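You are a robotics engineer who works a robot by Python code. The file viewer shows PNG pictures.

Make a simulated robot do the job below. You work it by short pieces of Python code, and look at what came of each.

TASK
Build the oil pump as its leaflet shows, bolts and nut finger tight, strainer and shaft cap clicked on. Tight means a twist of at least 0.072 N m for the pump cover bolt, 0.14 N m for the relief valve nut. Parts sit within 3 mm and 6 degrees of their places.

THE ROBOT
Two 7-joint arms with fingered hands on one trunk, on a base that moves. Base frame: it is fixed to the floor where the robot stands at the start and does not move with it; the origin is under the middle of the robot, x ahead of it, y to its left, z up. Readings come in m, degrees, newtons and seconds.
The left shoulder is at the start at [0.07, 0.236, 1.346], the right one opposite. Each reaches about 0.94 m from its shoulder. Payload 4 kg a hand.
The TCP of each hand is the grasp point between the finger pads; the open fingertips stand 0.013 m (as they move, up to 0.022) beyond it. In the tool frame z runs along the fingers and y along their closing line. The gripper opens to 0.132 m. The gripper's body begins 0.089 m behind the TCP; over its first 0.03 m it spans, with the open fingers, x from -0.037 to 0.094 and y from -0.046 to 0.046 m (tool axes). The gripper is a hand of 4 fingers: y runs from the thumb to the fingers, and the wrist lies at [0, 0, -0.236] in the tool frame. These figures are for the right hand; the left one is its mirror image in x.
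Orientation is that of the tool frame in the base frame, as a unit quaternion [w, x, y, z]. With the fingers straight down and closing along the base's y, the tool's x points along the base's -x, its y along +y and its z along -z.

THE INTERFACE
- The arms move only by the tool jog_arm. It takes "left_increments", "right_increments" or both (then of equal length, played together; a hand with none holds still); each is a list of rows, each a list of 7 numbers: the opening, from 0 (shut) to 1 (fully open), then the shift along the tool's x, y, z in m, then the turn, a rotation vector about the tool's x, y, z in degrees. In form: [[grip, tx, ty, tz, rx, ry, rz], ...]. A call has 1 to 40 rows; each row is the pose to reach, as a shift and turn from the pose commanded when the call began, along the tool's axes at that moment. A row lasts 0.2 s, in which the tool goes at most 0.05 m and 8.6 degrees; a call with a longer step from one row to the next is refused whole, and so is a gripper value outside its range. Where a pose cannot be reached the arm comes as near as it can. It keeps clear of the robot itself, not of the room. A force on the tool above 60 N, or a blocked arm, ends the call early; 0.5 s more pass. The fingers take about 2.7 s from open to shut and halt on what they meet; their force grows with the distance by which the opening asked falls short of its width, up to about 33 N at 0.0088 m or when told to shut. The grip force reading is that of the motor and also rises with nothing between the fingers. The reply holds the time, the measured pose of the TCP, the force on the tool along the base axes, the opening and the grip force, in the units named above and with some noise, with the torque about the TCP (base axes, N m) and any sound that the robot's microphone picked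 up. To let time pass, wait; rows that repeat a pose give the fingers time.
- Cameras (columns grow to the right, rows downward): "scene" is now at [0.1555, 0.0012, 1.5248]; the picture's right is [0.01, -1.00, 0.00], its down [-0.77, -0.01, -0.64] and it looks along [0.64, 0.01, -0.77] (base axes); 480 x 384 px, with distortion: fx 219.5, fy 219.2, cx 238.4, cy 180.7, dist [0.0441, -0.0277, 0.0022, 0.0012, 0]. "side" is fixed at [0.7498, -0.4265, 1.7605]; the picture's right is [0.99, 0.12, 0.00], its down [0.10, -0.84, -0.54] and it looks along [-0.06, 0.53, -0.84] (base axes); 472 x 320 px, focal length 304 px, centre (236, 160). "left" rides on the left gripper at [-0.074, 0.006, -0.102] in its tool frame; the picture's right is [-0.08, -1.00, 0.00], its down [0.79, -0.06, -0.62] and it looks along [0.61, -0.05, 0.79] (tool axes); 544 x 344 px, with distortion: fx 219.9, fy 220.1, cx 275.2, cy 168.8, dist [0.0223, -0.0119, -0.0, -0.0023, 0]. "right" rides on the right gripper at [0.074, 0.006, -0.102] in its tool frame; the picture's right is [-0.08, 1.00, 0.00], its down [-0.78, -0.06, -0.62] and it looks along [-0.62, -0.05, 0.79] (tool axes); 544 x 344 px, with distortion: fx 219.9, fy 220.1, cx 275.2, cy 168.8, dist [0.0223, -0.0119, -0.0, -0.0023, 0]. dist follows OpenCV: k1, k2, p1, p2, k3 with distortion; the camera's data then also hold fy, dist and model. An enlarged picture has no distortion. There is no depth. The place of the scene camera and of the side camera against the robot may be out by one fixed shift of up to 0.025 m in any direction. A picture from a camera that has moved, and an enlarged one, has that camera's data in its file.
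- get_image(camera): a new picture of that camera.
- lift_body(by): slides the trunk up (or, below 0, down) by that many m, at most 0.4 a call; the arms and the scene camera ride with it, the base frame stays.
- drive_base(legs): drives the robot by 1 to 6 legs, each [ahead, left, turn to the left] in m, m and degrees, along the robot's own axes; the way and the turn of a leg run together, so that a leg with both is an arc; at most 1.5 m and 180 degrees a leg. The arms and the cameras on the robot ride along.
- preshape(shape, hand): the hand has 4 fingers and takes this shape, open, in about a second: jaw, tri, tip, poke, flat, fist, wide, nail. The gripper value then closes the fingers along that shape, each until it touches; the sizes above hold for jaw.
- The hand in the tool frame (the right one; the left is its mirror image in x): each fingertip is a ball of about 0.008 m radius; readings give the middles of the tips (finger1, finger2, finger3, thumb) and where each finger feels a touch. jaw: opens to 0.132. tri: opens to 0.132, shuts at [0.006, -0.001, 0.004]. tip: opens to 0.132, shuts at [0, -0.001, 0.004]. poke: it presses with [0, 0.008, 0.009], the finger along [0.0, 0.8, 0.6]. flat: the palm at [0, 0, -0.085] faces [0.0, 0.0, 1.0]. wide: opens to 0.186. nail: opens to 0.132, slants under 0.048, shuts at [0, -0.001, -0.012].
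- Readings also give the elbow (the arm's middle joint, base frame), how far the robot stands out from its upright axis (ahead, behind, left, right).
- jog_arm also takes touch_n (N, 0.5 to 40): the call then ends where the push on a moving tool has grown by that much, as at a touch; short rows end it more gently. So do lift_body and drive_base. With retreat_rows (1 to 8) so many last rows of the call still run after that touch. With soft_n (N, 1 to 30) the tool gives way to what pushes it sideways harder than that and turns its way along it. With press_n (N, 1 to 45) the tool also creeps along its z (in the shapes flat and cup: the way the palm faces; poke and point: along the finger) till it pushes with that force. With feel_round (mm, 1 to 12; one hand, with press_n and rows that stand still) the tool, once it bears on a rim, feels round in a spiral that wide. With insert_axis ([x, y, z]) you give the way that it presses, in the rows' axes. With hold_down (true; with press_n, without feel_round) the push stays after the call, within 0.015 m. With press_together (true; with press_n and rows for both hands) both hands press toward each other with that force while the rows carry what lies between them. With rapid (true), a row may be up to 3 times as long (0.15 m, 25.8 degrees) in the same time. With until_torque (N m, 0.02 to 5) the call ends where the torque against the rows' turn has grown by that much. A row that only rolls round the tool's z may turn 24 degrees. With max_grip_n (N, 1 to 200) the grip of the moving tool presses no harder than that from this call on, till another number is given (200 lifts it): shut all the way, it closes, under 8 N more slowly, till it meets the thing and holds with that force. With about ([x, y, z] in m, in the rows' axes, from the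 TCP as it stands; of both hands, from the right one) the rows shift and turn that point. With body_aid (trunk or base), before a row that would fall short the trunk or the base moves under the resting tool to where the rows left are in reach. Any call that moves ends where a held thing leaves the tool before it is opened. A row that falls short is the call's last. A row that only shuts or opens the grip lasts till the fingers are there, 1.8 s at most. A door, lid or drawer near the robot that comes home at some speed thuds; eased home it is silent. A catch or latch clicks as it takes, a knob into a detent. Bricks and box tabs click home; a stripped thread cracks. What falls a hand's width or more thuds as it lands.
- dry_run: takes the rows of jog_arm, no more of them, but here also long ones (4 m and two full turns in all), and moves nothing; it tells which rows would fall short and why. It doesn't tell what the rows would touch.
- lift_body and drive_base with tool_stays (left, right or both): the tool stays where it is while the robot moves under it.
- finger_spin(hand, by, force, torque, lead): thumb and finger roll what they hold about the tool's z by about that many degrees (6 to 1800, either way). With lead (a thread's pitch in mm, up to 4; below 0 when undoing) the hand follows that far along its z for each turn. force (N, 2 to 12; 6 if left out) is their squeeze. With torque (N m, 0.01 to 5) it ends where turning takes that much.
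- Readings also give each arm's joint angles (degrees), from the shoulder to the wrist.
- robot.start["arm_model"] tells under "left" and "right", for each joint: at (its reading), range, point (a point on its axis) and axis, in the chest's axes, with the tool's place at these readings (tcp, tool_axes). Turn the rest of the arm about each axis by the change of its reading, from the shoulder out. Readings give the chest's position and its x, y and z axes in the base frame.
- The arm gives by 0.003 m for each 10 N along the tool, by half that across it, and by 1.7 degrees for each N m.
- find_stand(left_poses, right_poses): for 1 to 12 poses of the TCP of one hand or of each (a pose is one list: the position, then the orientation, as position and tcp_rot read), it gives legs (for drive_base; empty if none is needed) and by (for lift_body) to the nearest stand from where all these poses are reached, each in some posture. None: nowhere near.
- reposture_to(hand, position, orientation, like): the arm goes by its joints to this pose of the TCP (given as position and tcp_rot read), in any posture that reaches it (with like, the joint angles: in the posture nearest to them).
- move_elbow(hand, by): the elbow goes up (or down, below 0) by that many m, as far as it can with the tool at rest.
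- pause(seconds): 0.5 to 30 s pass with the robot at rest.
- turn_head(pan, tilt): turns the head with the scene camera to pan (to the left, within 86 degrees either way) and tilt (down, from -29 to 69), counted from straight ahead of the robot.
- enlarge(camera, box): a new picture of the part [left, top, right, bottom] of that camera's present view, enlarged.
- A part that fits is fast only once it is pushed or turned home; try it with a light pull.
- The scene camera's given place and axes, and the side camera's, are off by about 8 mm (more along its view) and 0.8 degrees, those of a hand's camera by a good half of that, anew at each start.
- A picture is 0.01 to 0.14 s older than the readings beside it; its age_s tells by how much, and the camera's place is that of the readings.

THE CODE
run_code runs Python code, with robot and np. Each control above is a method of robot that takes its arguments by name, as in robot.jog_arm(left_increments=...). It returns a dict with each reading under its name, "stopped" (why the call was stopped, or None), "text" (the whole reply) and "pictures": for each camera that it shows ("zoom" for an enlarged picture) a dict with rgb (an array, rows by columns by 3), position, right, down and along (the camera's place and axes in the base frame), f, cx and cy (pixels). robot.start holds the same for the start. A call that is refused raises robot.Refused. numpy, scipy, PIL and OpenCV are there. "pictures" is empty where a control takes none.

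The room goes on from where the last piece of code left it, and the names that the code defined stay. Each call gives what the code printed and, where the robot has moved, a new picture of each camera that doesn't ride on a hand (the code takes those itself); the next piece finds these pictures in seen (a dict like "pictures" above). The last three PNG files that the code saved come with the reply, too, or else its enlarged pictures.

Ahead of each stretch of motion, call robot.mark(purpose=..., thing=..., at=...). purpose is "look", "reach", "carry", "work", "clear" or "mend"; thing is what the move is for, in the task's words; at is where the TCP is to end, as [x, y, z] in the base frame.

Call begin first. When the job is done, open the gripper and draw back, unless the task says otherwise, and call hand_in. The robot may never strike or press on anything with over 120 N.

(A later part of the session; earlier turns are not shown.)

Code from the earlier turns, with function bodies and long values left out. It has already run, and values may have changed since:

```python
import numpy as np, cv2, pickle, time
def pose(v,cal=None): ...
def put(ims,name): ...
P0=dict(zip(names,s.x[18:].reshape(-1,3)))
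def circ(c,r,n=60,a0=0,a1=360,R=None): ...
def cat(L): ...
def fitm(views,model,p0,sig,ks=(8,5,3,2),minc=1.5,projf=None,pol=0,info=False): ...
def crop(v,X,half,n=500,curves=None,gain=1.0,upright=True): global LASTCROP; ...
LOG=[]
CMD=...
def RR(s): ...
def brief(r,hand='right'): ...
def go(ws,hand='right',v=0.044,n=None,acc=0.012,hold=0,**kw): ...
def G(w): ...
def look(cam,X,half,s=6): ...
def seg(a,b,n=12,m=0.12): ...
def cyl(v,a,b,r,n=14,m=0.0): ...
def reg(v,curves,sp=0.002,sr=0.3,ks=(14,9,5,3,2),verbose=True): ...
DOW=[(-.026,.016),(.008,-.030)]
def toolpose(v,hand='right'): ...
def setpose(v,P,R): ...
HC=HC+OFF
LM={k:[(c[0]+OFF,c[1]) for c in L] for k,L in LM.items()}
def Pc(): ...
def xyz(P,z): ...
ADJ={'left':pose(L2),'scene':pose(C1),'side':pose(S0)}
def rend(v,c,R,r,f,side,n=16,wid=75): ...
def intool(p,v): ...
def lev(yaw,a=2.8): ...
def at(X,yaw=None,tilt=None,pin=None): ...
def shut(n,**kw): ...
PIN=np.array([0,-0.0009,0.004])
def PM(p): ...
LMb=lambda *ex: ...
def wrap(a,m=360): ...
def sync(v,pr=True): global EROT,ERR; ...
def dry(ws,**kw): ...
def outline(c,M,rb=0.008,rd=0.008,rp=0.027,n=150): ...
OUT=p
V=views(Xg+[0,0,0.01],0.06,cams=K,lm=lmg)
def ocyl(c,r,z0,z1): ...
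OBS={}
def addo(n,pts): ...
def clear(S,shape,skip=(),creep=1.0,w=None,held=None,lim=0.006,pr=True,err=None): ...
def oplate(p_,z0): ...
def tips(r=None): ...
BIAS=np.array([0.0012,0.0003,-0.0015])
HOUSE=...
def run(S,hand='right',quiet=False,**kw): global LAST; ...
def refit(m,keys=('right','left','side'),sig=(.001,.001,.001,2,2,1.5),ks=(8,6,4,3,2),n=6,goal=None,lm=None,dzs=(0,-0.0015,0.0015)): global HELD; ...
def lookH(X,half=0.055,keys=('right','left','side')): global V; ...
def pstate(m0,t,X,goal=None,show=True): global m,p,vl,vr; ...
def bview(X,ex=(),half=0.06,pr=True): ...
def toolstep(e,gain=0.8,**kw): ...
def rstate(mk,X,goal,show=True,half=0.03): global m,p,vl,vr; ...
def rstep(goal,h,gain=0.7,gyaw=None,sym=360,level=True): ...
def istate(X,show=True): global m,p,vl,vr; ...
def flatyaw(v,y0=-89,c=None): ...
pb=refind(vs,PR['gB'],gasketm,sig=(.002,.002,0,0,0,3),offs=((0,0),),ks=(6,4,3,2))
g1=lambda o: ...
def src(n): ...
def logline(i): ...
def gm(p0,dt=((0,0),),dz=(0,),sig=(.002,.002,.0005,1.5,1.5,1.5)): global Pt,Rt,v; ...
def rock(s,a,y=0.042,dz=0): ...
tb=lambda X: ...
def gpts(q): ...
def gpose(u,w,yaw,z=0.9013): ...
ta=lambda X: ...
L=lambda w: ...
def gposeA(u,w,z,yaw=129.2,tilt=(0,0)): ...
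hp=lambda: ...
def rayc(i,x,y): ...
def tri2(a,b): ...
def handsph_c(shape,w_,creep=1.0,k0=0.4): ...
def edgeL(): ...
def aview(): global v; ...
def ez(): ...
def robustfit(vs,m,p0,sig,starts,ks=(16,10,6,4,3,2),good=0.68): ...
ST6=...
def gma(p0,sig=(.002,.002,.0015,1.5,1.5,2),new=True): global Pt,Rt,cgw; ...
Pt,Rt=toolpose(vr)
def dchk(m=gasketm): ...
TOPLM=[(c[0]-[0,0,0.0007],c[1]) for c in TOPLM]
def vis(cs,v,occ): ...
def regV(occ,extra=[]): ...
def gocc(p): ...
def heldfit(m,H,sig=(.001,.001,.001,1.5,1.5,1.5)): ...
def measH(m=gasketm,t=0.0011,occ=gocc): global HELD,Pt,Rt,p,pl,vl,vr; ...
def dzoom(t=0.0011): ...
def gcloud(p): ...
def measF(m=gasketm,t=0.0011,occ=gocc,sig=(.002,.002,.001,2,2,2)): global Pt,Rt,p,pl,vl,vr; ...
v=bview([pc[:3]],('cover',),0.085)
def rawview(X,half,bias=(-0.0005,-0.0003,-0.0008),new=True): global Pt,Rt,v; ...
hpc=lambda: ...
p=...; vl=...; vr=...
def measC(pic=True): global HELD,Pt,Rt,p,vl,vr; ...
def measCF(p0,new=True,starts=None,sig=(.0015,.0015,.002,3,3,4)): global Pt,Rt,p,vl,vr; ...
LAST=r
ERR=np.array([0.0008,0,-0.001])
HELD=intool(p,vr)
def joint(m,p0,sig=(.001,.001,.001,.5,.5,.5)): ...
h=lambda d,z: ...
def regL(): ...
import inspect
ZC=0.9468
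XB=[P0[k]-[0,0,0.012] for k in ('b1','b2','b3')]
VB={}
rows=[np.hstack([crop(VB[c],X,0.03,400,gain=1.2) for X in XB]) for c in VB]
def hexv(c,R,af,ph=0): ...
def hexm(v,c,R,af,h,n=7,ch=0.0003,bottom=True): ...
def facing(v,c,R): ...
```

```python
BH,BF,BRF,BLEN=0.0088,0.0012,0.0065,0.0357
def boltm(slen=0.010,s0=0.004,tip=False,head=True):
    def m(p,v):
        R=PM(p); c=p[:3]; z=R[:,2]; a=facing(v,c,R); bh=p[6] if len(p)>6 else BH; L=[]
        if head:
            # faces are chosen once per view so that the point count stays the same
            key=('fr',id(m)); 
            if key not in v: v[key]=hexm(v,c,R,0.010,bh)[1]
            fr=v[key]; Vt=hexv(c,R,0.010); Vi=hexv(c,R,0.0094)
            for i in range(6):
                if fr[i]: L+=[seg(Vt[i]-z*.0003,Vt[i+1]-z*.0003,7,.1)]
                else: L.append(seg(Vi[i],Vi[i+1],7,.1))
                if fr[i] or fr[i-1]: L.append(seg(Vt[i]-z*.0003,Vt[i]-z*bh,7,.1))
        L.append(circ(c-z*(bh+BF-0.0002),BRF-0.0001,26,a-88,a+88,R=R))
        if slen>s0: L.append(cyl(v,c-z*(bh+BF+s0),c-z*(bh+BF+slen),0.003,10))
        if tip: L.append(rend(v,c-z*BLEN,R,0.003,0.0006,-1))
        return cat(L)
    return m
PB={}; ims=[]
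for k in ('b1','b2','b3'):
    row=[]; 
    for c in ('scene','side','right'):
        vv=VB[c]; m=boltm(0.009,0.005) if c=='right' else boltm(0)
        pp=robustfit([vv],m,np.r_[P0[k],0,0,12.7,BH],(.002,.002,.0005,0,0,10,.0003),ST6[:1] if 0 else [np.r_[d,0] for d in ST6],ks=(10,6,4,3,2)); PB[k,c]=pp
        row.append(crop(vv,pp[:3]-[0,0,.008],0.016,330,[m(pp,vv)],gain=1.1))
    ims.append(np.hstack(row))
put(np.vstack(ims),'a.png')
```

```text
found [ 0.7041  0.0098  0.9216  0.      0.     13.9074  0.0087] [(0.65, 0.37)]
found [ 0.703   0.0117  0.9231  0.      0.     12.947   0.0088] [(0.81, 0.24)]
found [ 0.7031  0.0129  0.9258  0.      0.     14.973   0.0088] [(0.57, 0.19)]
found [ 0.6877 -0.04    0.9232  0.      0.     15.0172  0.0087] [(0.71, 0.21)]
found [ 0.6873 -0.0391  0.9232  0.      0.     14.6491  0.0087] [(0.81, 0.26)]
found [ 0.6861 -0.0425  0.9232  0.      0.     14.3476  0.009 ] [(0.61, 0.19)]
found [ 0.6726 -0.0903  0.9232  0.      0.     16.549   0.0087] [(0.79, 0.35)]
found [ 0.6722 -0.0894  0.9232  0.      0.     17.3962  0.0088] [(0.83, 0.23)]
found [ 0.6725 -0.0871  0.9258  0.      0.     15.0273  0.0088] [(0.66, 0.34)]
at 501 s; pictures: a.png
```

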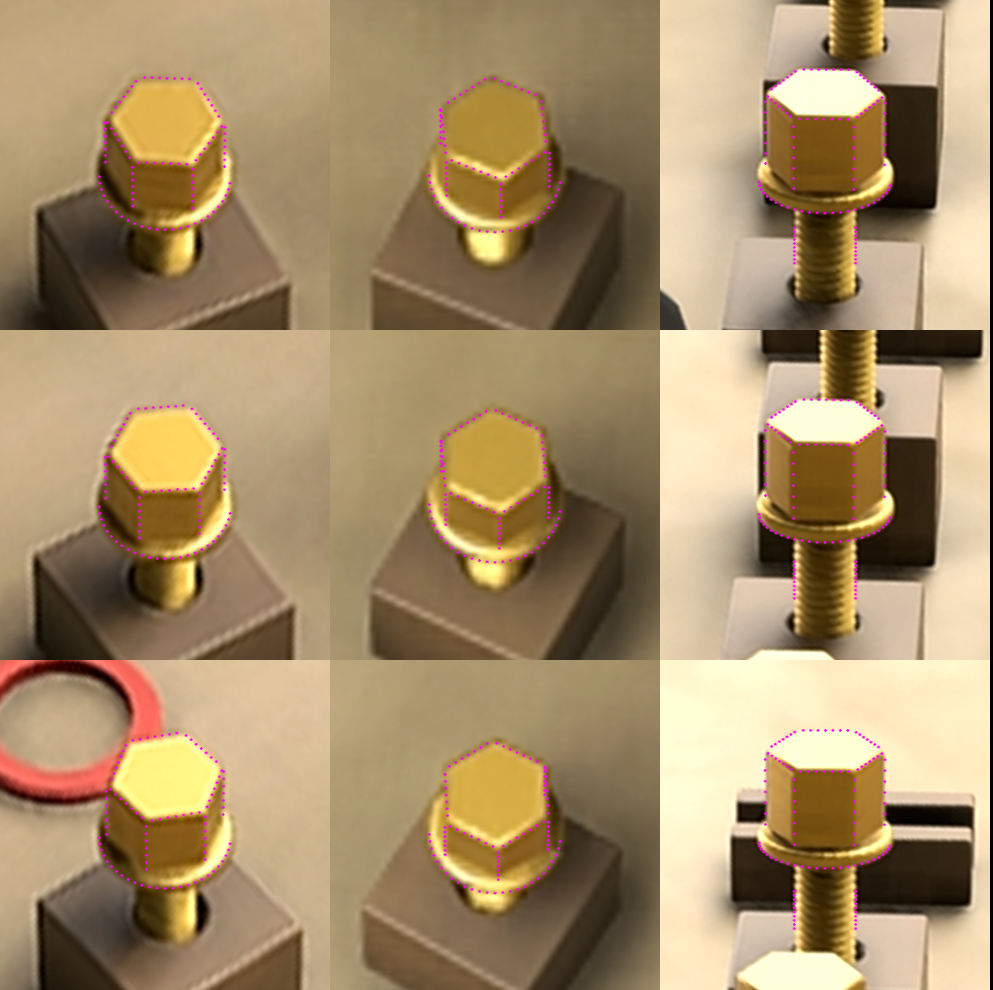

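```python
print(PIN,ERR,BIAS)
for i,(h,c,r) in enumerate(LOG):
    if h=='right' and r.get('right_shape')=='tip' and r['right_grip_width']<0.03 and i<75:
        t=np.array(r['right_fingertips'])*1000
        print(i,'t%.0f'%r['time_s'],np.round(c['P'],4),'yaw %.0f'%c['yaw'],np.round(c['tilt'],1),'w',r['right_grip_width'],'gf',r['right_grip_force'],t[1].round(1),t[3].round(1),'F',r['right_ft_force'],(r['stopped'] or '')[:40])
src('at'); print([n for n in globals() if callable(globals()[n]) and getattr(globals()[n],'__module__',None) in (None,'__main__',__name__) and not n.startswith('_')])
```

```text
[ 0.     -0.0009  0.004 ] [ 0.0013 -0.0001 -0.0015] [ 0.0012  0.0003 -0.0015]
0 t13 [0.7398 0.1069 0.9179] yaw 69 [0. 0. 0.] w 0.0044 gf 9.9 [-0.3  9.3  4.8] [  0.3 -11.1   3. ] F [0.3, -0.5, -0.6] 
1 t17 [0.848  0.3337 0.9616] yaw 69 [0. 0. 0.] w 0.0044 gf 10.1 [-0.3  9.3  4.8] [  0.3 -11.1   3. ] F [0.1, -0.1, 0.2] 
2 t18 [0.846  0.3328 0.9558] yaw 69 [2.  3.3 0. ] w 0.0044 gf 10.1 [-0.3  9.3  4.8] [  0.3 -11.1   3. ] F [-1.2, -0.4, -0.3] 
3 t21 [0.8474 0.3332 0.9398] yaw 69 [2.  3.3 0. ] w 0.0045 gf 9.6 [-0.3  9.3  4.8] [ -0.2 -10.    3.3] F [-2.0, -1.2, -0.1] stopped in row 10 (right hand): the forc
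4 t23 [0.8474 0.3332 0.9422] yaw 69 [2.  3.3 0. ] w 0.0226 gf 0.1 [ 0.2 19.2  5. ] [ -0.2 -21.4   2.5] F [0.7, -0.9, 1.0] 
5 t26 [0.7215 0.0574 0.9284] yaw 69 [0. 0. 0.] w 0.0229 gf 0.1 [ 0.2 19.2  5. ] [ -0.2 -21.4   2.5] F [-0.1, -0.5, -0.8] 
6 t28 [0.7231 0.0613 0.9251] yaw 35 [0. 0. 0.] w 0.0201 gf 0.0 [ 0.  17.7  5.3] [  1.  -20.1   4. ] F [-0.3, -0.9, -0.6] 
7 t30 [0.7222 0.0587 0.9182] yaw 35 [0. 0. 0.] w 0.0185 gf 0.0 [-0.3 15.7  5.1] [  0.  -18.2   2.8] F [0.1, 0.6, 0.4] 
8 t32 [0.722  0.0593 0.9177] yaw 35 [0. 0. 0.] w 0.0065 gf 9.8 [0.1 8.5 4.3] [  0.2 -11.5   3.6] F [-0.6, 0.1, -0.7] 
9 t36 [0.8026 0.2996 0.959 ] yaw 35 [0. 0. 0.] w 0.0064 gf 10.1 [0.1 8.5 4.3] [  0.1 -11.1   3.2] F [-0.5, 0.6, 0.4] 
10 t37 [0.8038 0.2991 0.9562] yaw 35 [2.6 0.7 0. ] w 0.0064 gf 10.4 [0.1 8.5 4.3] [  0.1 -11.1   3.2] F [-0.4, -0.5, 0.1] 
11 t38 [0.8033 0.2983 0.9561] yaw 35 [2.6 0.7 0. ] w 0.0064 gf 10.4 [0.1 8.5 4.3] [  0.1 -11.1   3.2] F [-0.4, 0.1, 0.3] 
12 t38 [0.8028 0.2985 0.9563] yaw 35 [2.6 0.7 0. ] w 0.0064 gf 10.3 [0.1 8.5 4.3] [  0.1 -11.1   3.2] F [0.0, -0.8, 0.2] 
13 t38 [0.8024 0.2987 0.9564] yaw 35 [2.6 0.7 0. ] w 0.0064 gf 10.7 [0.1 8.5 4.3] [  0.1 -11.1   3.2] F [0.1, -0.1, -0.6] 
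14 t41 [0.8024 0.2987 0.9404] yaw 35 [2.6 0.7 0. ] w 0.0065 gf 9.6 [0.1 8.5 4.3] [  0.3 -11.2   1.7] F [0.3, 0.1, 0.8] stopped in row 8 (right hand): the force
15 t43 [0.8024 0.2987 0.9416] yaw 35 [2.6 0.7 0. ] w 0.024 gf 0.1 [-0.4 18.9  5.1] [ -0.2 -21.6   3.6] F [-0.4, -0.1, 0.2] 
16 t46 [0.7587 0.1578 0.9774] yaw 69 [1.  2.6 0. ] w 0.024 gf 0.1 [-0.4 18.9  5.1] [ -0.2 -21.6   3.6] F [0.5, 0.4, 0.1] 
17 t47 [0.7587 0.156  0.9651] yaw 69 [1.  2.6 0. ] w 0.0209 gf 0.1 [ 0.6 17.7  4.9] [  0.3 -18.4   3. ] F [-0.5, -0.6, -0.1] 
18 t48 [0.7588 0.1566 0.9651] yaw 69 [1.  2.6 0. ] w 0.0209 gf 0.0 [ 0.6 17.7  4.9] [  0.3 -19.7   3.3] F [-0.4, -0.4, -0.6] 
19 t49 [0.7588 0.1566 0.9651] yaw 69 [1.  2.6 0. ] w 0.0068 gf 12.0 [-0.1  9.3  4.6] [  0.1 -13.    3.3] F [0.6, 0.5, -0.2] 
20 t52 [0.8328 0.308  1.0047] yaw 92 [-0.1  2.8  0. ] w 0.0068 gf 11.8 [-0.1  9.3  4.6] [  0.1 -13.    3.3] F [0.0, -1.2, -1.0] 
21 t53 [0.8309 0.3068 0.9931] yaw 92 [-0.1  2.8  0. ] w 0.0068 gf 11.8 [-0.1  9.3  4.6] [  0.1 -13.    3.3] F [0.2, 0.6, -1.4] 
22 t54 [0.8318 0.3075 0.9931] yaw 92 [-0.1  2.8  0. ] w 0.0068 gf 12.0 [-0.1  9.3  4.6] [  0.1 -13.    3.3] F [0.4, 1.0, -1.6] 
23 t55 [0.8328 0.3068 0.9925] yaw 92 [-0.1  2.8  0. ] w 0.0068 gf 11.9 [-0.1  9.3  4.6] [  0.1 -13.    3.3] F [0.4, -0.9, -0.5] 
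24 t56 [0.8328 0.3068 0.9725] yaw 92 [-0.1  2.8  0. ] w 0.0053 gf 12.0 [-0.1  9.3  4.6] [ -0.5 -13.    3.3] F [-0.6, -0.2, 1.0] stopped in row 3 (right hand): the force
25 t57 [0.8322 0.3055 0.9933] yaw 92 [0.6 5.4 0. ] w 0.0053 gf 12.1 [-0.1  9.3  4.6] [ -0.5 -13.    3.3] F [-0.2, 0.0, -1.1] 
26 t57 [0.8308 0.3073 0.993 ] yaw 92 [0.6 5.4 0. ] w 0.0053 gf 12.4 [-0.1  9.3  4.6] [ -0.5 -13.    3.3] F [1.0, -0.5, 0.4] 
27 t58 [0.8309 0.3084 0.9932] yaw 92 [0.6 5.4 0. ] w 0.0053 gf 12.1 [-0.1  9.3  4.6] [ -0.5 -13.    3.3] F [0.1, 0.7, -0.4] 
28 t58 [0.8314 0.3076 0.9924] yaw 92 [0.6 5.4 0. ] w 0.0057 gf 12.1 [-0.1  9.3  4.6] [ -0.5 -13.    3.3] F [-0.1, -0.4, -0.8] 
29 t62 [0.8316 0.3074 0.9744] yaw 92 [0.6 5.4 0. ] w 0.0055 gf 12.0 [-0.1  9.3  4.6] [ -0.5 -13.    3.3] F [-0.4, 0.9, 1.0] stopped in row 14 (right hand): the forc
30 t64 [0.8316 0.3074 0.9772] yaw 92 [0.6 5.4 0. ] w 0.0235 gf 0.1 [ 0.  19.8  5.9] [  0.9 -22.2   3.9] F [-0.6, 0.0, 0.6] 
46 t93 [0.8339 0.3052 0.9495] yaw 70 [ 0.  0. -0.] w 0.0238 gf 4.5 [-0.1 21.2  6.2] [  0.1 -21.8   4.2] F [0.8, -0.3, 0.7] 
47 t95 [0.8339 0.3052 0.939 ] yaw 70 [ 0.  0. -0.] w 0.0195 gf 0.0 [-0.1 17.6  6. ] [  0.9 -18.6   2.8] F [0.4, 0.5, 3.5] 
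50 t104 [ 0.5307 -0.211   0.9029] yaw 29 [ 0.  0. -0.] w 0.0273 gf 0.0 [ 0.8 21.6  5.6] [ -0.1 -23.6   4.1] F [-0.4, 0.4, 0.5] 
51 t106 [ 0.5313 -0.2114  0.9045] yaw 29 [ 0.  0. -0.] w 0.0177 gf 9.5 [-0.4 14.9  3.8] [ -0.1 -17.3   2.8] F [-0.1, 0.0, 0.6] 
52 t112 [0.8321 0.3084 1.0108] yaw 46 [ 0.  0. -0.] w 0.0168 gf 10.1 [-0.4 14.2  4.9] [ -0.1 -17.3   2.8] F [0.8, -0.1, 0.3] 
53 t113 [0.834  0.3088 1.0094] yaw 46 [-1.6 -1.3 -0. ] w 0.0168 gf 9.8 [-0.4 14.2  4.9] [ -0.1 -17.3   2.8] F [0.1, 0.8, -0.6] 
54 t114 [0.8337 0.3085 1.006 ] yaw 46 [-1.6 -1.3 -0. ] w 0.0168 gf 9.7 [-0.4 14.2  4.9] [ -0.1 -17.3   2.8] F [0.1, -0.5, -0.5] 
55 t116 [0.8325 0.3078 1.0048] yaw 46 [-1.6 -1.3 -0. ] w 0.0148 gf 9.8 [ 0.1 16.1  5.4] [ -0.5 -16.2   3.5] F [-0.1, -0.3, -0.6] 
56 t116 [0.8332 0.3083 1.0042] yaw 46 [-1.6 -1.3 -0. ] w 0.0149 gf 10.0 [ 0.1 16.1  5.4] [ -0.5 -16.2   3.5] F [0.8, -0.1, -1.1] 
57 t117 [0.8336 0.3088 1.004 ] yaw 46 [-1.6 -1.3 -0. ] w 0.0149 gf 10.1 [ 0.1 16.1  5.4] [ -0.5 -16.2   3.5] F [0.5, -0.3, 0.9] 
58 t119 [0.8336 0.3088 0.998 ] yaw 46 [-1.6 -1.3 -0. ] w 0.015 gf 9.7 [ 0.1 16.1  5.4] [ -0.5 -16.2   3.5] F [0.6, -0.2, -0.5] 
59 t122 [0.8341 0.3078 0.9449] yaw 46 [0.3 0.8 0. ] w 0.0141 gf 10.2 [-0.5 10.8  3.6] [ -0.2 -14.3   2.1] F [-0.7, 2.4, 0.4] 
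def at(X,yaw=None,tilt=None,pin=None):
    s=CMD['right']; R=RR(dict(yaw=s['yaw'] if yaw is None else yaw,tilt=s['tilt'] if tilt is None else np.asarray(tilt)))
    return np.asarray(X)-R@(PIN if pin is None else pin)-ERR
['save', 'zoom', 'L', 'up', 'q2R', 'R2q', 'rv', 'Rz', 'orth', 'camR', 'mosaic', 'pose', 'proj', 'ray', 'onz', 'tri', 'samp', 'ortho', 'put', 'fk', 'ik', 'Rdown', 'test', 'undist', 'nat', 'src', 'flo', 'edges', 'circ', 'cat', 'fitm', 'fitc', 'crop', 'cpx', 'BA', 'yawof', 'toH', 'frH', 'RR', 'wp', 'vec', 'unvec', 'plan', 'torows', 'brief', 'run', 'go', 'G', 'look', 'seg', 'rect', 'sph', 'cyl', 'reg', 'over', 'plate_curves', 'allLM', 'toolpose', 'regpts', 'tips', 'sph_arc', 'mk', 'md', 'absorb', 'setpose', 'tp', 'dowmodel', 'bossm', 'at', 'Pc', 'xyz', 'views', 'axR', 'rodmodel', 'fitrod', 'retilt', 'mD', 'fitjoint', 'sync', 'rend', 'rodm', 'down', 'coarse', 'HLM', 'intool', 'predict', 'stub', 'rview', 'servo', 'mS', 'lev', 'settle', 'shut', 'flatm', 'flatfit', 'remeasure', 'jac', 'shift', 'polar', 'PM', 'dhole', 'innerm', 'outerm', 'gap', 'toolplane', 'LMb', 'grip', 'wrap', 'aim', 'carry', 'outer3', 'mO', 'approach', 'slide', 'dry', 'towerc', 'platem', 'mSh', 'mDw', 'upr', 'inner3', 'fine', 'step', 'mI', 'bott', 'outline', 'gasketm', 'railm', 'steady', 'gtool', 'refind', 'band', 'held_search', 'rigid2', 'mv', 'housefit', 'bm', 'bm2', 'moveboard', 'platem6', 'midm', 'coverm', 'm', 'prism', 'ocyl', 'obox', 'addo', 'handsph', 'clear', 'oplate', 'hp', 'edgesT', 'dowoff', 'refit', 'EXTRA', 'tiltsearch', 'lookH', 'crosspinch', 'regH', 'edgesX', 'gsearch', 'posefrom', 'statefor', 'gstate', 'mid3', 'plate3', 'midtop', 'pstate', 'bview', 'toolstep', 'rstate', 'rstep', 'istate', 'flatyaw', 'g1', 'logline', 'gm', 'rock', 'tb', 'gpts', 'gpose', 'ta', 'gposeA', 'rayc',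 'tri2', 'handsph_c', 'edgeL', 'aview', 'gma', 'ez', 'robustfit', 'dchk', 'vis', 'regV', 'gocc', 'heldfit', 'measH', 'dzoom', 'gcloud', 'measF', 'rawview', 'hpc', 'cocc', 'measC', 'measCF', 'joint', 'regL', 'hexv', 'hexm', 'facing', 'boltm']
at 501 s; pictures: none, as the robot has not moved
```

```python
for n in ('oplate','ocyl','prism','shut','grip','G','Pc','xyz','dry'): src(n)
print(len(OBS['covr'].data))
```

```text
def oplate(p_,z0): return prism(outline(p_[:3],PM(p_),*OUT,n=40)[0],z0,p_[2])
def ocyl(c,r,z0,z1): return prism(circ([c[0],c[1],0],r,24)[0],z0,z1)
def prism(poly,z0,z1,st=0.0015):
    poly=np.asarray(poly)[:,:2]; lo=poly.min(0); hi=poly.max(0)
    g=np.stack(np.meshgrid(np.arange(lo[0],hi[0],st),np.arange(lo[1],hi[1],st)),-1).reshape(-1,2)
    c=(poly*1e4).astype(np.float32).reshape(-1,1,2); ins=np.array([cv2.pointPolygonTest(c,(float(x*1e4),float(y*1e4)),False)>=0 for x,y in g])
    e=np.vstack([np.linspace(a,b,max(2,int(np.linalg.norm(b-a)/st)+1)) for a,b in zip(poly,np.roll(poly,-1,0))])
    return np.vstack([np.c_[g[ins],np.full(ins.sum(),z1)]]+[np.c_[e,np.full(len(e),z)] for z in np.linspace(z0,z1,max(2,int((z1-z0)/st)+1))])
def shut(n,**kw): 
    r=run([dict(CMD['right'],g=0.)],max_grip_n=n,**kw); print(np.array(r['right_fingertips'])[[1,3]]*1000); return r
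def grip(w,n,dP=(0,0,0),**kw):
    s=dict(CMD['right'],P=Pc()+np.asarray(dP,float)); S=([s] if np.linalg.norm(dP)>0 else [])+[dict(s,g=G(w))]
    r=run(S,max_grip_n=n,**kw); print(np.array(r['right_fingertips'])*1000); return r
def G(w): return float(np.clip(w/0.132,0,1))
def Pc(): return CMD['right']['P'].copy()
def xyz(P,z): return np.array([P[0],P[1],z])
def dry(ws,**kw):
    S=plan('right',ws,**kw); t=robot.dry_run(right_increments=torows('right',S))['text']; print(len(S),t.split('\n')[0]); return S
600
at 501 s; pictures: none, as the robot has not moved
```

```python
pc=np.r_[HC[0]-0.0001,HC[1]+0.0003,ZC,0,0,-87.4]
addo('covr',np.vstack([oplate(pc,0.9395),ocyl(HC,0.011,ZC,ZC+0.012)]))
BHOLE=[pc[:3]+PM(pc)@[0.032*np.cos(np.radians(a)),0.032*np.sin(np.radians(a)),0] for a in (90,210,330)]; print(BHOLE)
PBT={k:np.r_[(PB[k,'scene'][:2]+PB[k,'side'][:2])/2,0.9232] for k in ('b1','b2','b3')}
BPIN=np.array([0,-0.0009,0.0009])
ERR=np.array([-0.0003,0,-0.0008]); y=-15; t=lev(y)
Pg=at(PBT['b1']+[0,0,0.004],y,t,BPIN)
robot.mark(purpose='reach',thing='pump cover bolt 1',at=list(map(float,Pg-[0,0,0.004])))
ws=[dict(P=np.array([0.795,0.22,1.008]),yaw=-44,g=G(0.06),b=0.05),dict(P=xyz(Pg,0.975),yaw=y,tilt=t,g=G(0.024),b=0.035),dict(P=Pg)]
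S=dry(ws); o=clear(S,'tip',creep=0)
```

```text
[array([0.8644, 0.309 , 0.9468]), array([0.8152, 0.3345, 0.9468]), array([0.8177, 0.2792, 0.9468])]
12 every row is in reach
clearance: b1/thumb 3.2 @12.0, b1/finger 5.4 @12.0 | rows 12
at 501 s; pictures: scene, side
```

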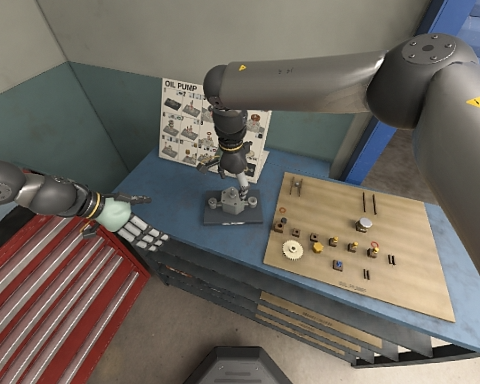

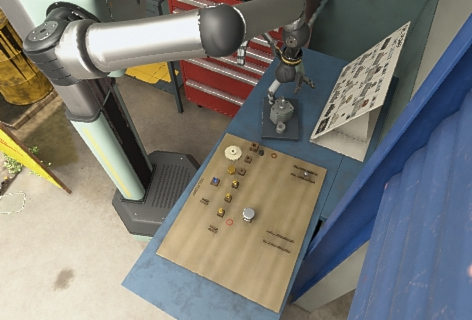

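```python
r=run(S,max_grip_n=8); tips()
def seeb(k):
    global v,Pt,Rt,pb
    v=bview([PBT[k]-[0,0,0.015]],half=0.06); Pt,Rt=toolpose(v); m=boltm(0)
    pb=robustfit([v],m,np.r_[PBT[k],0,0,15],(.002,.002,.0004,0,0,10),ST6,ks=(16,10,6,4,3,2))
    e=(pb[:3]-Pt)@Rt; print('head top in tool',np.round(e*1000,2),'hex vs pinch',round(wrap(pb[5]-CMD['right']['yaw']-90,60),1))
    put([crop(v,pb[:3]-[0,0,.008],0.06,650,LMb(),gain=1.1),crop(v,pb[:3]-[0,0,.008],0.02,650,[m(pb,v)],gain=1.1)],'a.png'); return e
e=seeb('b1')
```

```text
t504.3 right pos [0.7042 0.011  0.9295] d [ 0.1 -0.6  0.6] yaw -15.4 tilt [ 2.7 -0.4] F [-0.3, 0.1, -1.1] T [0.02, 0.0, 0.03] w 0.024 gf 0.1 q [ 104   53 -124  115  -63   -1   74]  
   | right joints allow a turn about the tool's z of: [100.0, -250.0]
tips [[102.8, -13.1], [20.0, 4.8], [99.5, -10.0], [-21.0, 2.8]]
reg [(0.43, 0.26)] ERR [ 0.6  0.1 -1.1] vs reading [ 0.4  0.7 -1.7]
found [ 0.7026  0.011   0.9249  0.      0.     16.1631] [(0.61, 0.2)]
head top in tool [ 1.74 -1.36  2.82] hex vs pinch 1.2
at 504 s; pictures: scene, side, a.png
```

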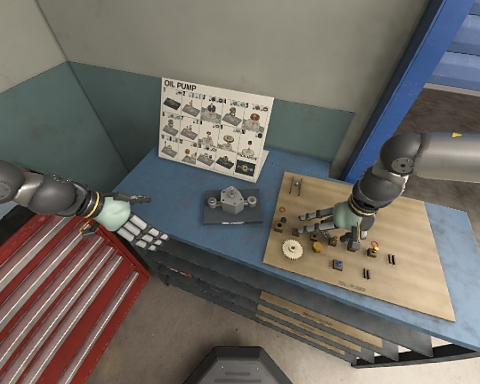

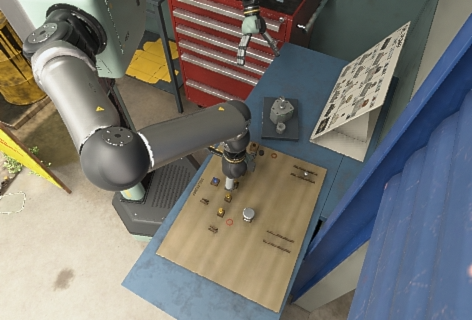

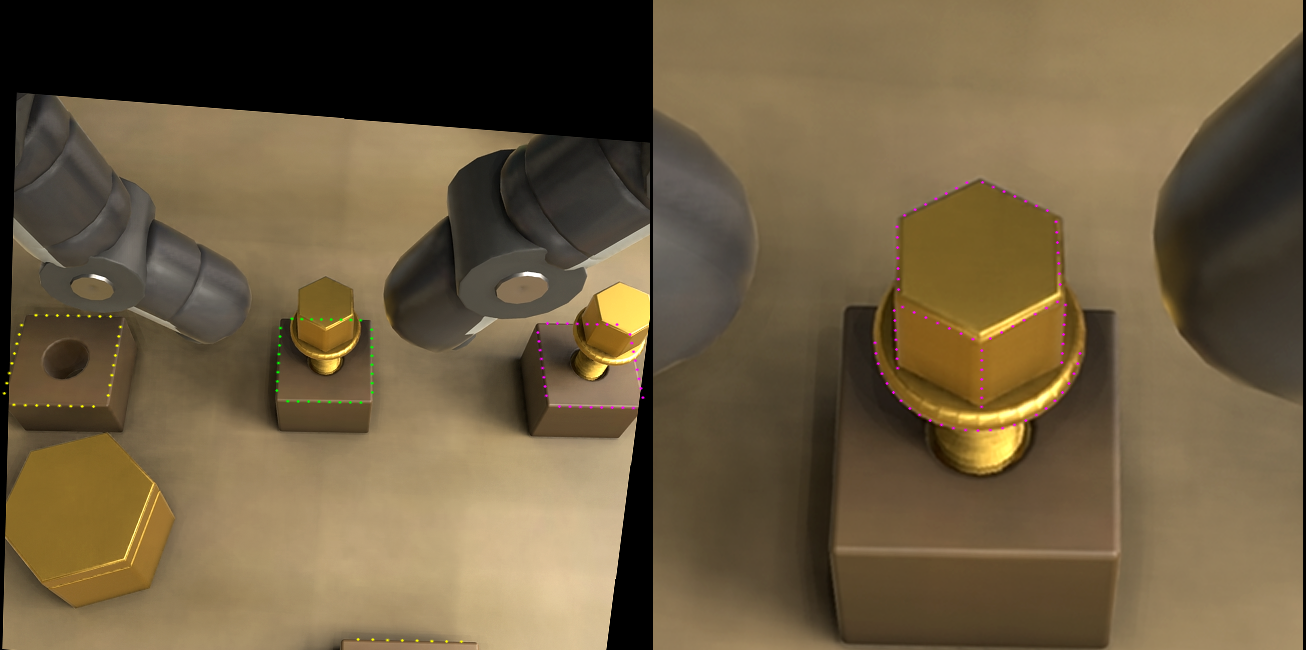

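```python
print(np.round(v['adj'][:3]*1000,2),np.round(np.degrees(v['adj'][3:]),2))
for dz in (-0.001,0,0.001):
    v['adj']=np.zeros(6); v['adj'][:3]=np.array(LAST['right_position'])+[0,0,dz]-toolpose(v)[0]
    q=reg(v,LM['blocks'],0.002,0.1,(14,9,5,3,2),verbose=False); Pt,Rt=toolpose(v); print(q,np.round((Pt-LAST['right_position'])*1000,2),np.round(np.degrees(v['adj'][3:]),2))
m=boltm(0); pb,q=fitm([v],m,np.r_[PBT['b1'],0,0,15],(.002,.002,0,0,0,10),(16,10,6,4,3,2)); e=(pb[:3]-Pt)@Rt; print(pb,q,e*1000)
put([crop(v,pb[:3]-[0,0,.008],0.06,650,LM['blocks'],gain=1.1),crop(v,pb[:3]-[0,0,.008],0.02,650,[m(pb,v)],gain=1.1)],'a.png')
```

```text
[-1.42 -0.2  -0.31] [0.01 0.   0.01]
[(0.41, 0.25)] [ 0.41  0.68 -1.66] [0.01 0.   0.01]
[(0.39, 0.4)] [ 0.4   0.68 -1.64] [0.02 0.   0.  ]
[(0.38, 0.31)] [ 0.4   0.68 -1.65] [ 0.02 -0.    0.  ]
[ 0.7036  0.0108  0.9232  0.      0.     17.0221] [(0.29, 0.43)] [ 0.6951 -1.3629  4.5925]
at 504 s; pictures: a.png
```

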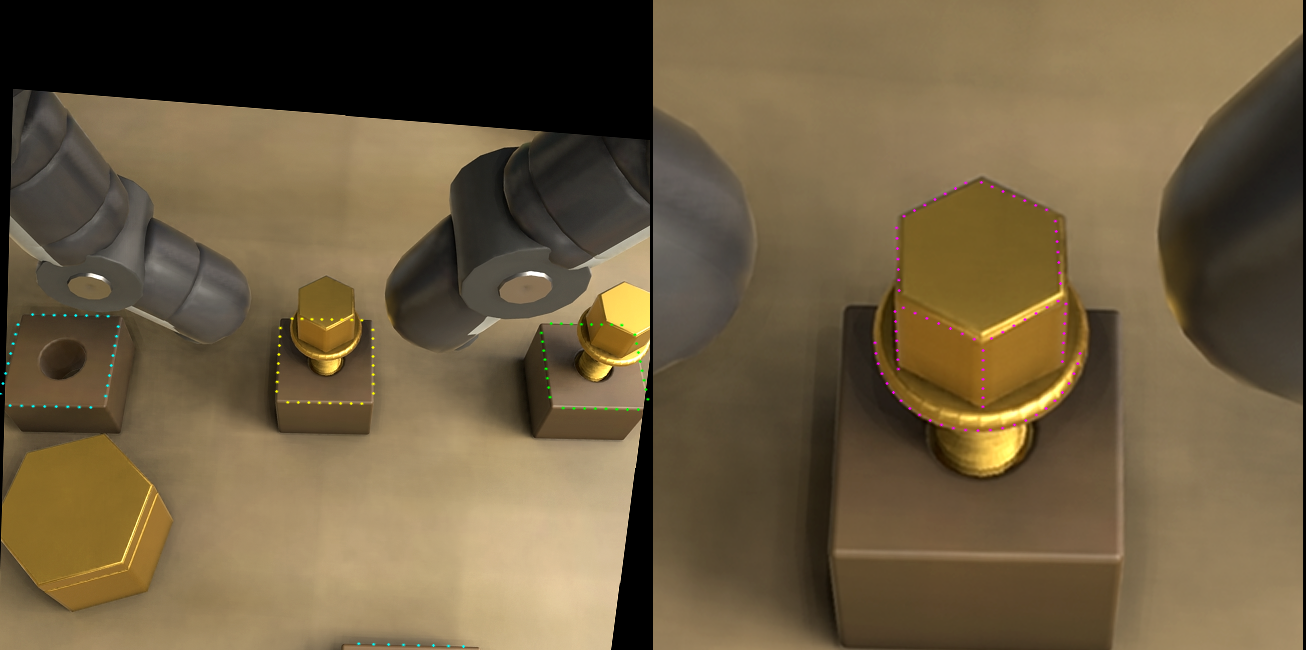

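```python
r=toolstep([0.0005,-0.0005,0.0039]); brief(r)
r=shut(8)
rawview([PBT['b1']-[0,0,0.01]],0.035,bias=(0.0004,0.0007,-0.0014)); m=boltm(0)
pb,q=fitm([v],m,np.r_[PBT['b1'],0,0,15],(.002,.002,0,0,0,10),(16,10,6,4,3,2)); print(pb,q,(pb[:3]-Pt)@Rt*1000)
put([crop(v,pb[:3]-[0,0,.008],0.022,650,gain=1.1),crop(v,pb[:3]-[0,0,.008],0.022,650,[m(pb,v)],gain=1.1)],'a.png')
```

```text
t505.7 right pos [0.7028 0.0105 0.9247] d [-0.8 -1.  -0.3] yaw -15.4 tilt [ 2.7 -0.5] F [-0.8, -0.2, 0.4] T [-0.02, -0.03, -0.02] w 0.024 gf 0.1 q [ 103   53 -124  114  -63   -1   74]  
   | right joints allow a turn about the tool's z of: [100.0, -250.0]
t507.2 right pos [0.7029 0.0107 0.9251] d [-0.7 -0.8  0.1] yaw -15.4 tilt [ 2.7 -0.5] F [-0.6, 0.2, 0.3] T [0.0, -0.01, -0.01] w 0.0084 gf 4.6 q [ 103   53 -124  114  -63   -1   74]  
   | left_mean force: [0.21, -0.01, -0.01]
   | right_mean force: [0.22, 0.23, 0.32]
   | right_touch: [-, [0.0009, 0.0057, 0.0072], -, [-0.0001, -0.0071, 0.0055]]
   | right joints allow a turn about the tool's z of: [100.0, -250.0]
[[  0.2   9.8   4.6]
 [  0.5 -14.1   2. ]]
[ 0.7034  0.0102  0.9232  0.      0.     12.1648] [(0.37, 0.44)] [-0.4215 -1.2041  0.4396]
at 507 s; pictures: scene, side, a.png
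```

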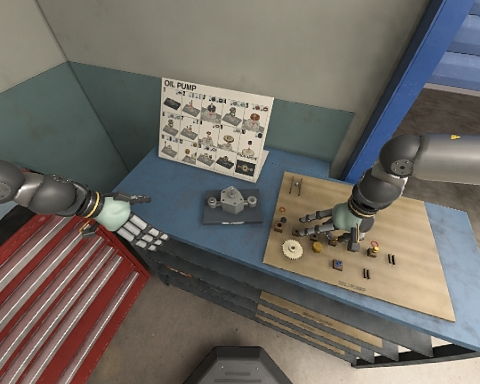

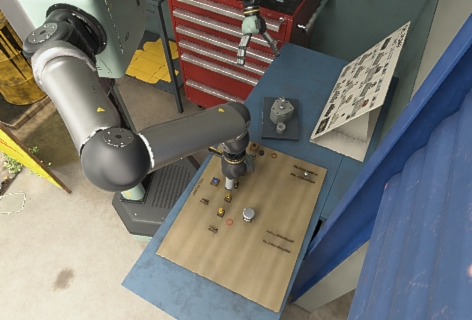

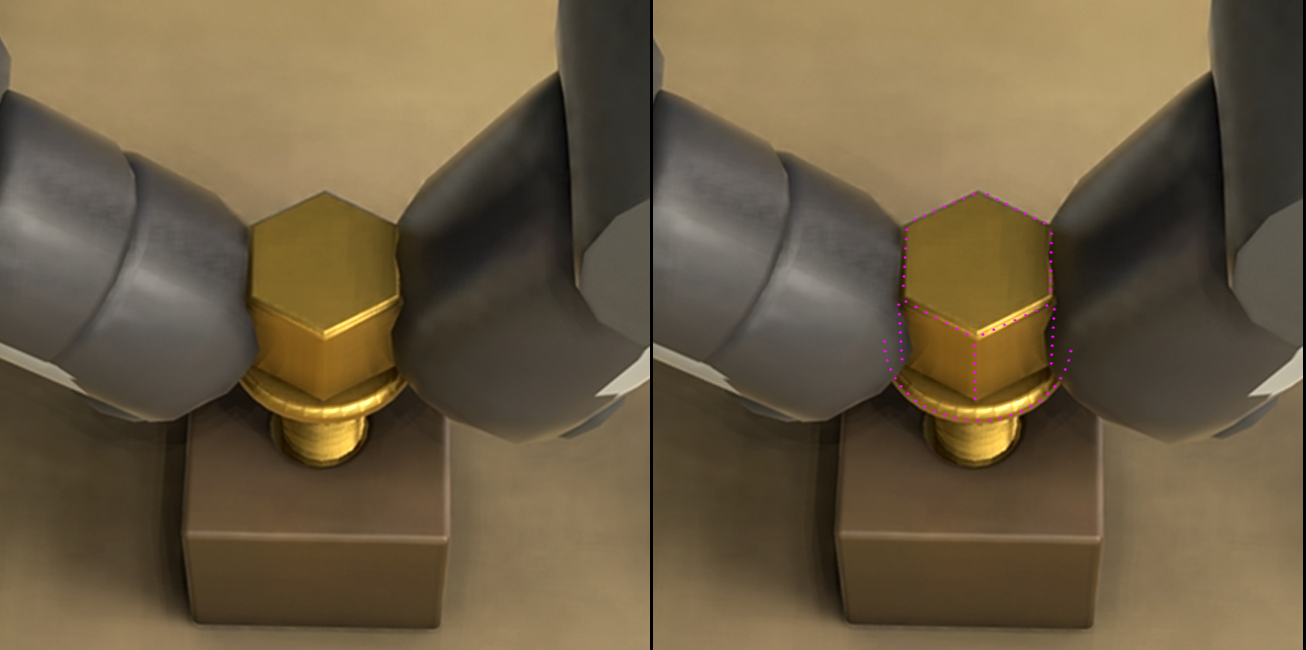

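```python
robot.mark(purpose='carry',thing='pump cover bolt 1',at=[float(BHOLE[0][0]),float(BHOLE[0][1]),0.962])
r=go(dict(P=Pc()+[0,0,0.012]),acc=0.003,v=0.01); tips()
def heldb(z=0.001,bias=(0.0004,0.0007,-0.0014),slen=0.0,yaw=None):
    global pb
    s=CMD['right']; X=np.array(LAST['right_position'])+bias+RR(s)@[0,-0.001,z]
    rawview([X-[0,0,0.015]],0.04,bias=bias); m=boltm(slen,0.008)
    pb=robustfit([v],m,np.r_[X,0,0,s['yaw']+90-60*0],(.002,.002,.002,4,4,10),ST6,ks=(16,10,6,4,3,2),good=0.5); print('in tool',np.round((pb[:3]-Pt)@Rt*1000,2))
    put([crop(v,pb[:3]-[0,0,.012],0.022,650,gain=1.1),crop(v,pb[:3]-[0,0,.012],0.022,650,[m(pb,v)],gain=1.1)],'a.png')
heldb(slen=0.02)
```

```text
t508.7 right pos [0.7031 0.0105 0.9362] d [-0.5 -1.  -0.8] yaw -14.9 tilt [ 2.8 -0.7] F [0.9, -0.1, -1.3] T [0.02, -0.03, -0.01] w 0.0076 gf 8.5 q [ 104   54 -123  115  -64    0   74]  
   | right_touch: [-, [-0.0001, 0.004, 0.0058], -, [-0.0002, -0.007, 0.0054]]
   | right joints allow a turn about the tool's z of: [100.0, -250.0]
tips [[86.0, -0.3], [9.8, 4.6], [78.5, 3.4], [-13.3, 3.2]]
found [ 0.7071  0.0092  0.929  -1.1988 -0.688  74.1223] [(0.51, 0.25)]
in tool [-4.02 -1.29  5.79]
at 509 s; pictures: scene, side, a.png
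```

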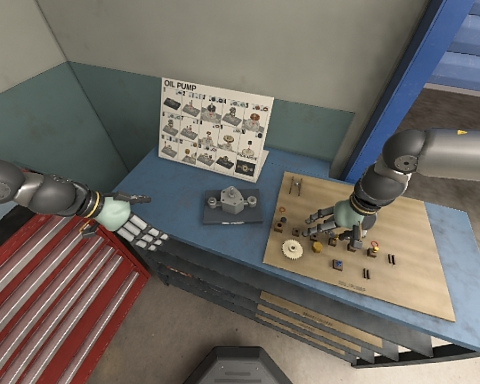

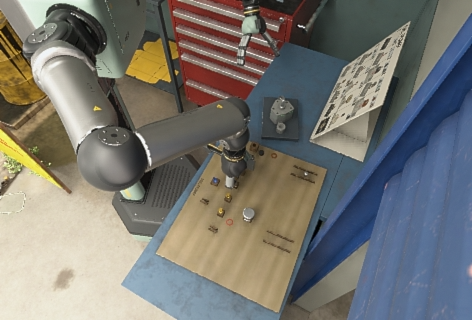

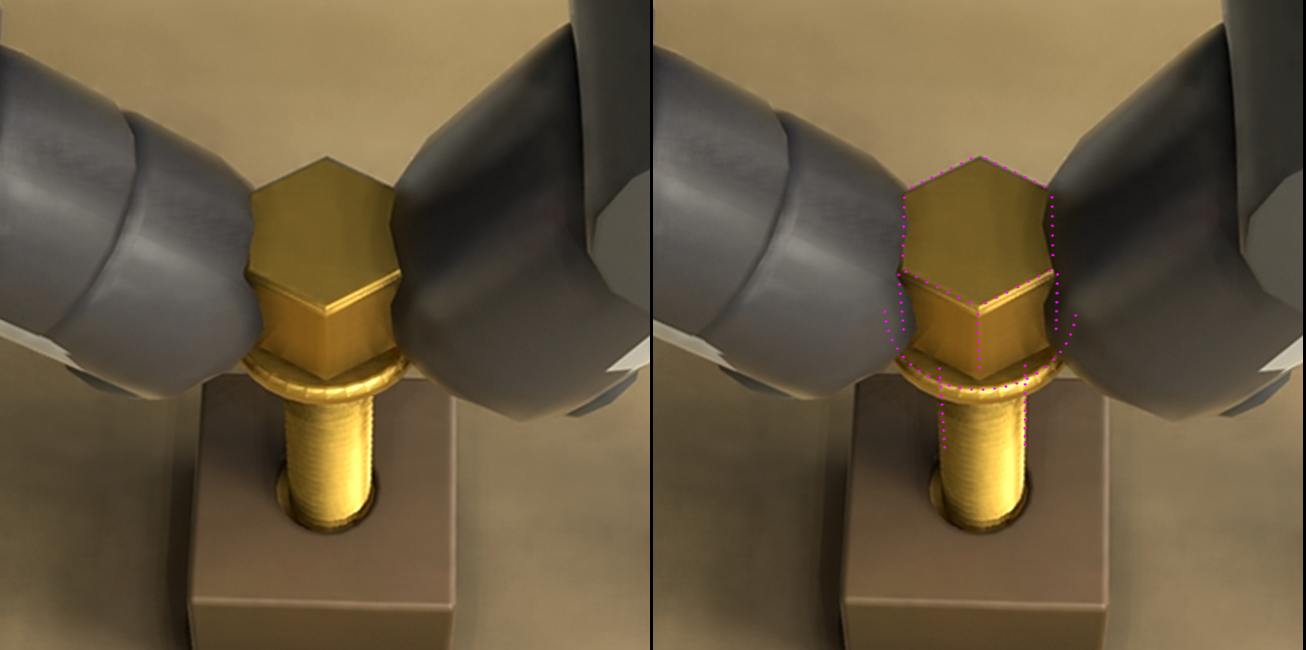

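```python
HELDB=np.array([[0,-0.001,z] for z in (0.012,0.02,0.028,0.037)])
def carryb(i,y,via=None,go_=True,zt=0.008):
    global ERR
    t=lev(y); E=np.array([0.001,0,-0.0012]); ERR=E
    Pg=at(BHOLE[i]+[0,0,BLEN+zt],y,t,np.array([-0.0003,-0.0012,0.001])); P=Pc()
    ws=[dict(P=xyz(P,1.0),b=0.045)]+([dict(P=np.asarray(via),b=0.06)] if via is not None else [])+[dict(P=xyz(Pg,1.03),yaw=y,tilt=t,b=0.03),dict(P=Pg)]
    S=dry(ws,v=0.04,acc=0.009); o=clear(S,'tip',creep=1,w=0.008,held=HELDB,lim=0.012); return S
del OBS['b1']
S=carryb(0,-8)
```

```text
15 every row is in reach
clearance: blk_b1/held 0.4 @0.8, covr/held 7.8 @15.0 | rows 15
at 509 s; pictures: scene, side
```

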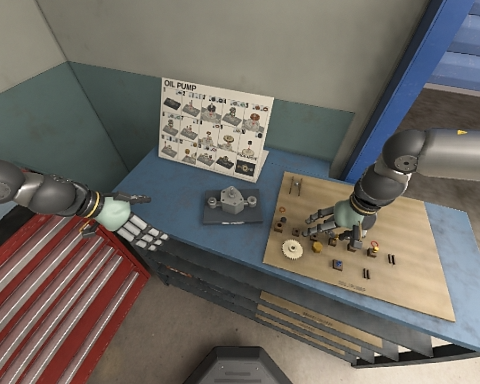

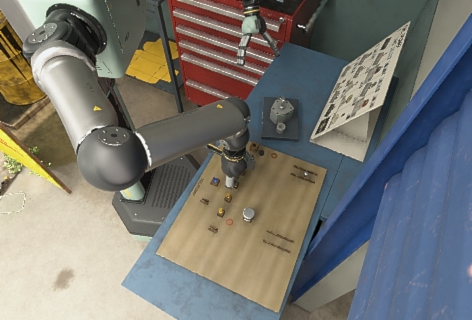

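```python
r=run(S); tips()
Mc=PM(pc); DHOLE=[pc[:3]+Mc@[d[0],d[1],0] for d in DOW]
def covlm(v,occ=()):
    cs=[circ(h,0.00345,30) for h in BHOLE]+[circ(h,0.0043,30) for h in DHOLE]+[outline(pc[:3],Mc,*OUT,n=120)]
    body=np.vstack([circ(xyz(HC,z),0.0115,24)[0] for z in (ZC,ZC+0.012)]); sh=np.vstack([circ(xyz(HC,z),0.0056,16)[0] for z in (ZC+0.012,0.987)])
    return vis(cs,v,[body,sh]+list(occ))+vis([circ(xyz(pc,ZC+0.012),0.0108,40)],v,[sh]+list(occ))
def regC(occ=(),X=None):
    """both hand cameras on the cover"""
    best=None
    for d in ((0,0,0),(0,0,-1),(0,0,1),(1,0,0),(-1,0,0),(0,1,0),(0,-1,0)):
        vr['adj']=np.zeros(6); vr['adj'][:3]=np.array(LAST['right_position'])+BIAS+np.array(d)*0.001-toolpose(vr)[0]
        q=reg(vr,covlm(vr,occ)+vis(HOUSE,vr,[oplate(pc,0.90)[::7]]+list(occ)),0.001,0.12,(12,7,4,3,2),verbose=False)
        if best is None or q[0][0]>best[0][0][0]: best=(q,vr['adj'].copy())
        if q[0][0]>0.6: break
    vr['adj']=best[1]; sync(vr,False); a0=vl['adj'].copy(); bl=None
    for dz in (0,-0.001,0.001):
        vl['adj']=a0+[0,0,dz,0,0,0]; q=reg(vl,covlm(vl,occ)+[cyl(vl,xyz(pc,ZC+0.001),xyz(pc,ZC+0.011),0.011,12)],0.0007,0.02,(5,3,2,2),verbose=False)
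        if bl is None or q[0][0]>bl[0][0][0]: bl=(q,vl['adj'].copy())
    vl['adj']=bl[1]; print('reg',best[0],bl[0],'ERR',np.round(ERR*1000,1),'vs reading',np.round((toolpose(vr)[0]-LAST['right_position'])*1000,1))
def lookC(X,half=0.05):
    global vr,vl
    lookH(X,half,keys=('right','left')); vr,vl=V['right'],V['left']
lookC(BHOLE[0]+[0,0,0.025]); regC()
X=BHOLE[0]+[0,0,0.02]
put([crop(vr,X,0.045,700,covlm(vr),gain=1.1),crop(vl,X,0.045,700,covlm(vl),gain=1.4)],'a.png')
```

```text
t512.2 right pos [0.8651 0.3112 0.9913] d [ 1.9  1.  -1.5] yaw -8.0 tilt [ 2.4 -0.2] F [0.6, -0.5, -0.6] T [-0.01, 0.01, -0.02] w 0.0078 gf 7.7 q [ 101   -2 -116   60  -69   23   73]  
   | right_touch: [-, [-0.0003, 0.0044, 0.0058], -, [0.0001, -0.0068, 0.0048]]
   | right joints allow a turn about the tool's z of: [110.0, -270.0]
tips [[78.1, 3.4], [9.8, 4.6], [77.5, 4.1], [-13.3, 3.2]]
reg [(0.52, 0.33)] [(0.72, 0.24)] ERR [ 3.8 -0.5 -2. ] vs reading [ 2.  -1.5 -0.5]
at 512 s; pictures: scene, side, a.png
```

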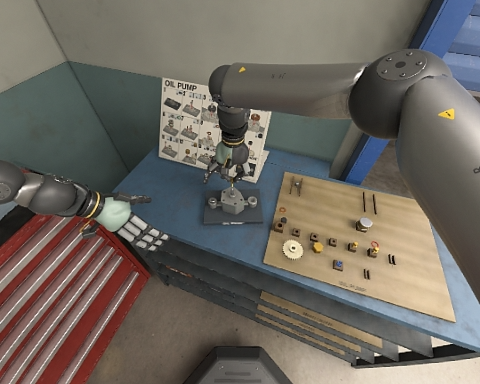

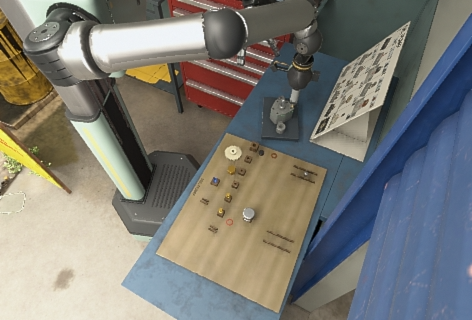

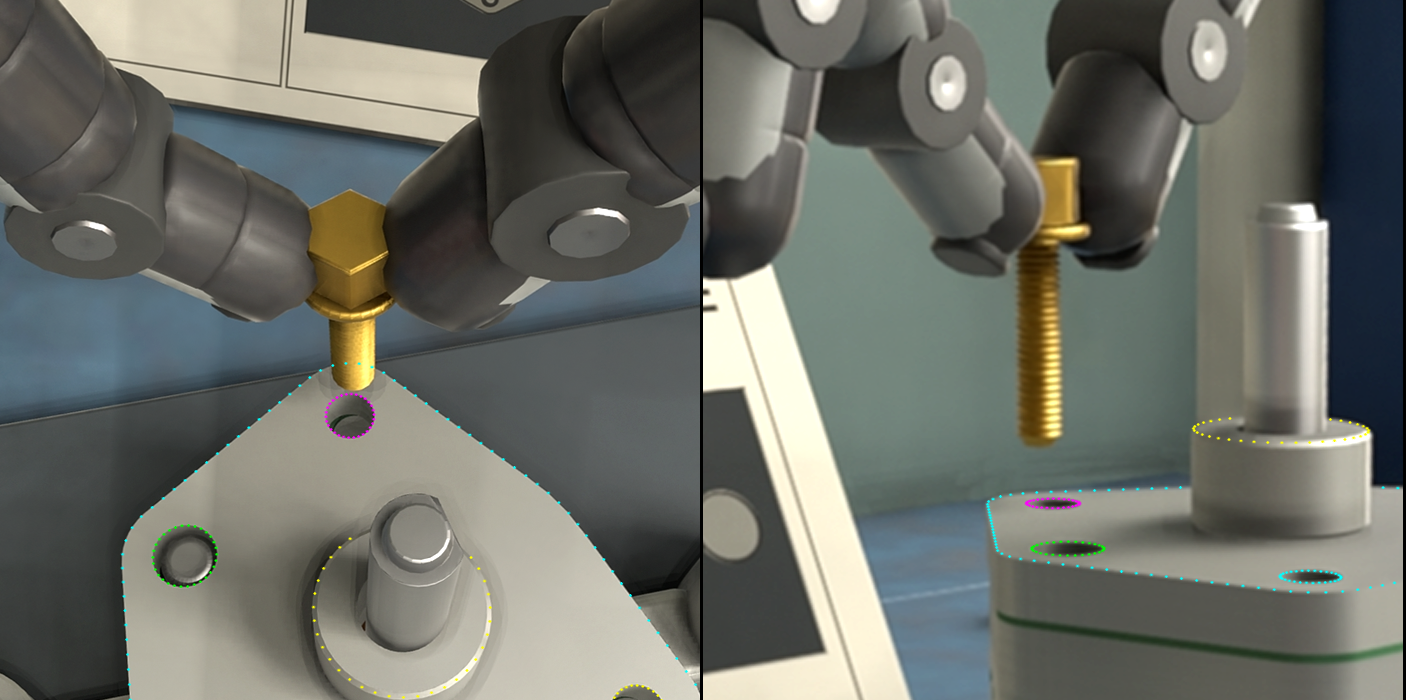

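```python
def heldm(p,v):
    R=PM(p); c=p[:3]; z=R[:,2]; a=facing(v,c,R); L=[]; ln=p[6]; tip=c-z*ln
    s1=min(ln-0.001,max(0.019,(c[2]-ZC)-0.0005)) if HIDE else ln-0.001
    if v['cam']=='right':
        Vt=hexv(c,R,0.0103); ang=np.array([wrap(60*(i+1)-a) for i in range(6)]) if 'ha' not in v else v['ha']; v['ha']=ang
        for i in range(6):
            if abs(ang[i])>130: L.append(seg(Vt[i],Vt[i+1],8,.15))
        L.append(circ(c-z*0.0098,0.0065,16,a-45,a+45,R=R)); L.append(cyl(v,c-z*0.021,c-z*s1,0.003,12))
    else: L.append(cyl(v,c-z*0.015,c-z*s1,0.00285,20))
    if not HIDE: L.append(rend(v,tip,R,0.0028,0.0008,-1,wid=55))
    return cat(L)
HIDE=False
def measB(i,new=True,p0=None):
    global pb,HELD,Pt,Rt
    if new: lookC(BHOLE[i]+[0,0,0.025]); regC()
    Pt,Rt=toolpose(vr); vr.pop('ha',None)
    if p0 is None: p0=np.r_[Pt+Rt@[-0.0003,-0.0012,0.001],0,0,CMD['right']['yaw']+90,BLEN]
    pb=robustfit([vr,vl],heldm,p0,(.002,.002,.002,4,4,6,.0004),[np.r_[d,0] for d in ST6],ks=(16,10,6,4,3,2),good=0.55); HELD=intool(pb[:6],vr)
    tip=pb[:3]-PM(pb)[:,2]*pb[6]; print('top in tool',np.round(HELD[0]*1000,2),'tip - hole',np.round((tip-BHOLE[i])*1000,2),'tilt',np.round(pb[3:5],2))
    X=BHOLE[i]+[0,0,0.018]; put([crop(w,X,0.03,650,[heldm(pb,w),circ(BHOLE[i],.00345,24)],gain=g) for w,g in ((vr,1.1),(vl,1.4))],'a.png'); return tip
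tip=measB(0,False)
```

```text
found [ 0.8669  0.3087  0.9898 -0.7801 -0.2585 82.0755  0.0356] [(0.65, 0.24), (0.43, 0.26)]
top in tool [-0.03 -1.14  0.9 ] tip - hole [ 2.71 -0.87  7.45] tilt [-0.78 -0.26]
at 512 s; pictures: a.png
```

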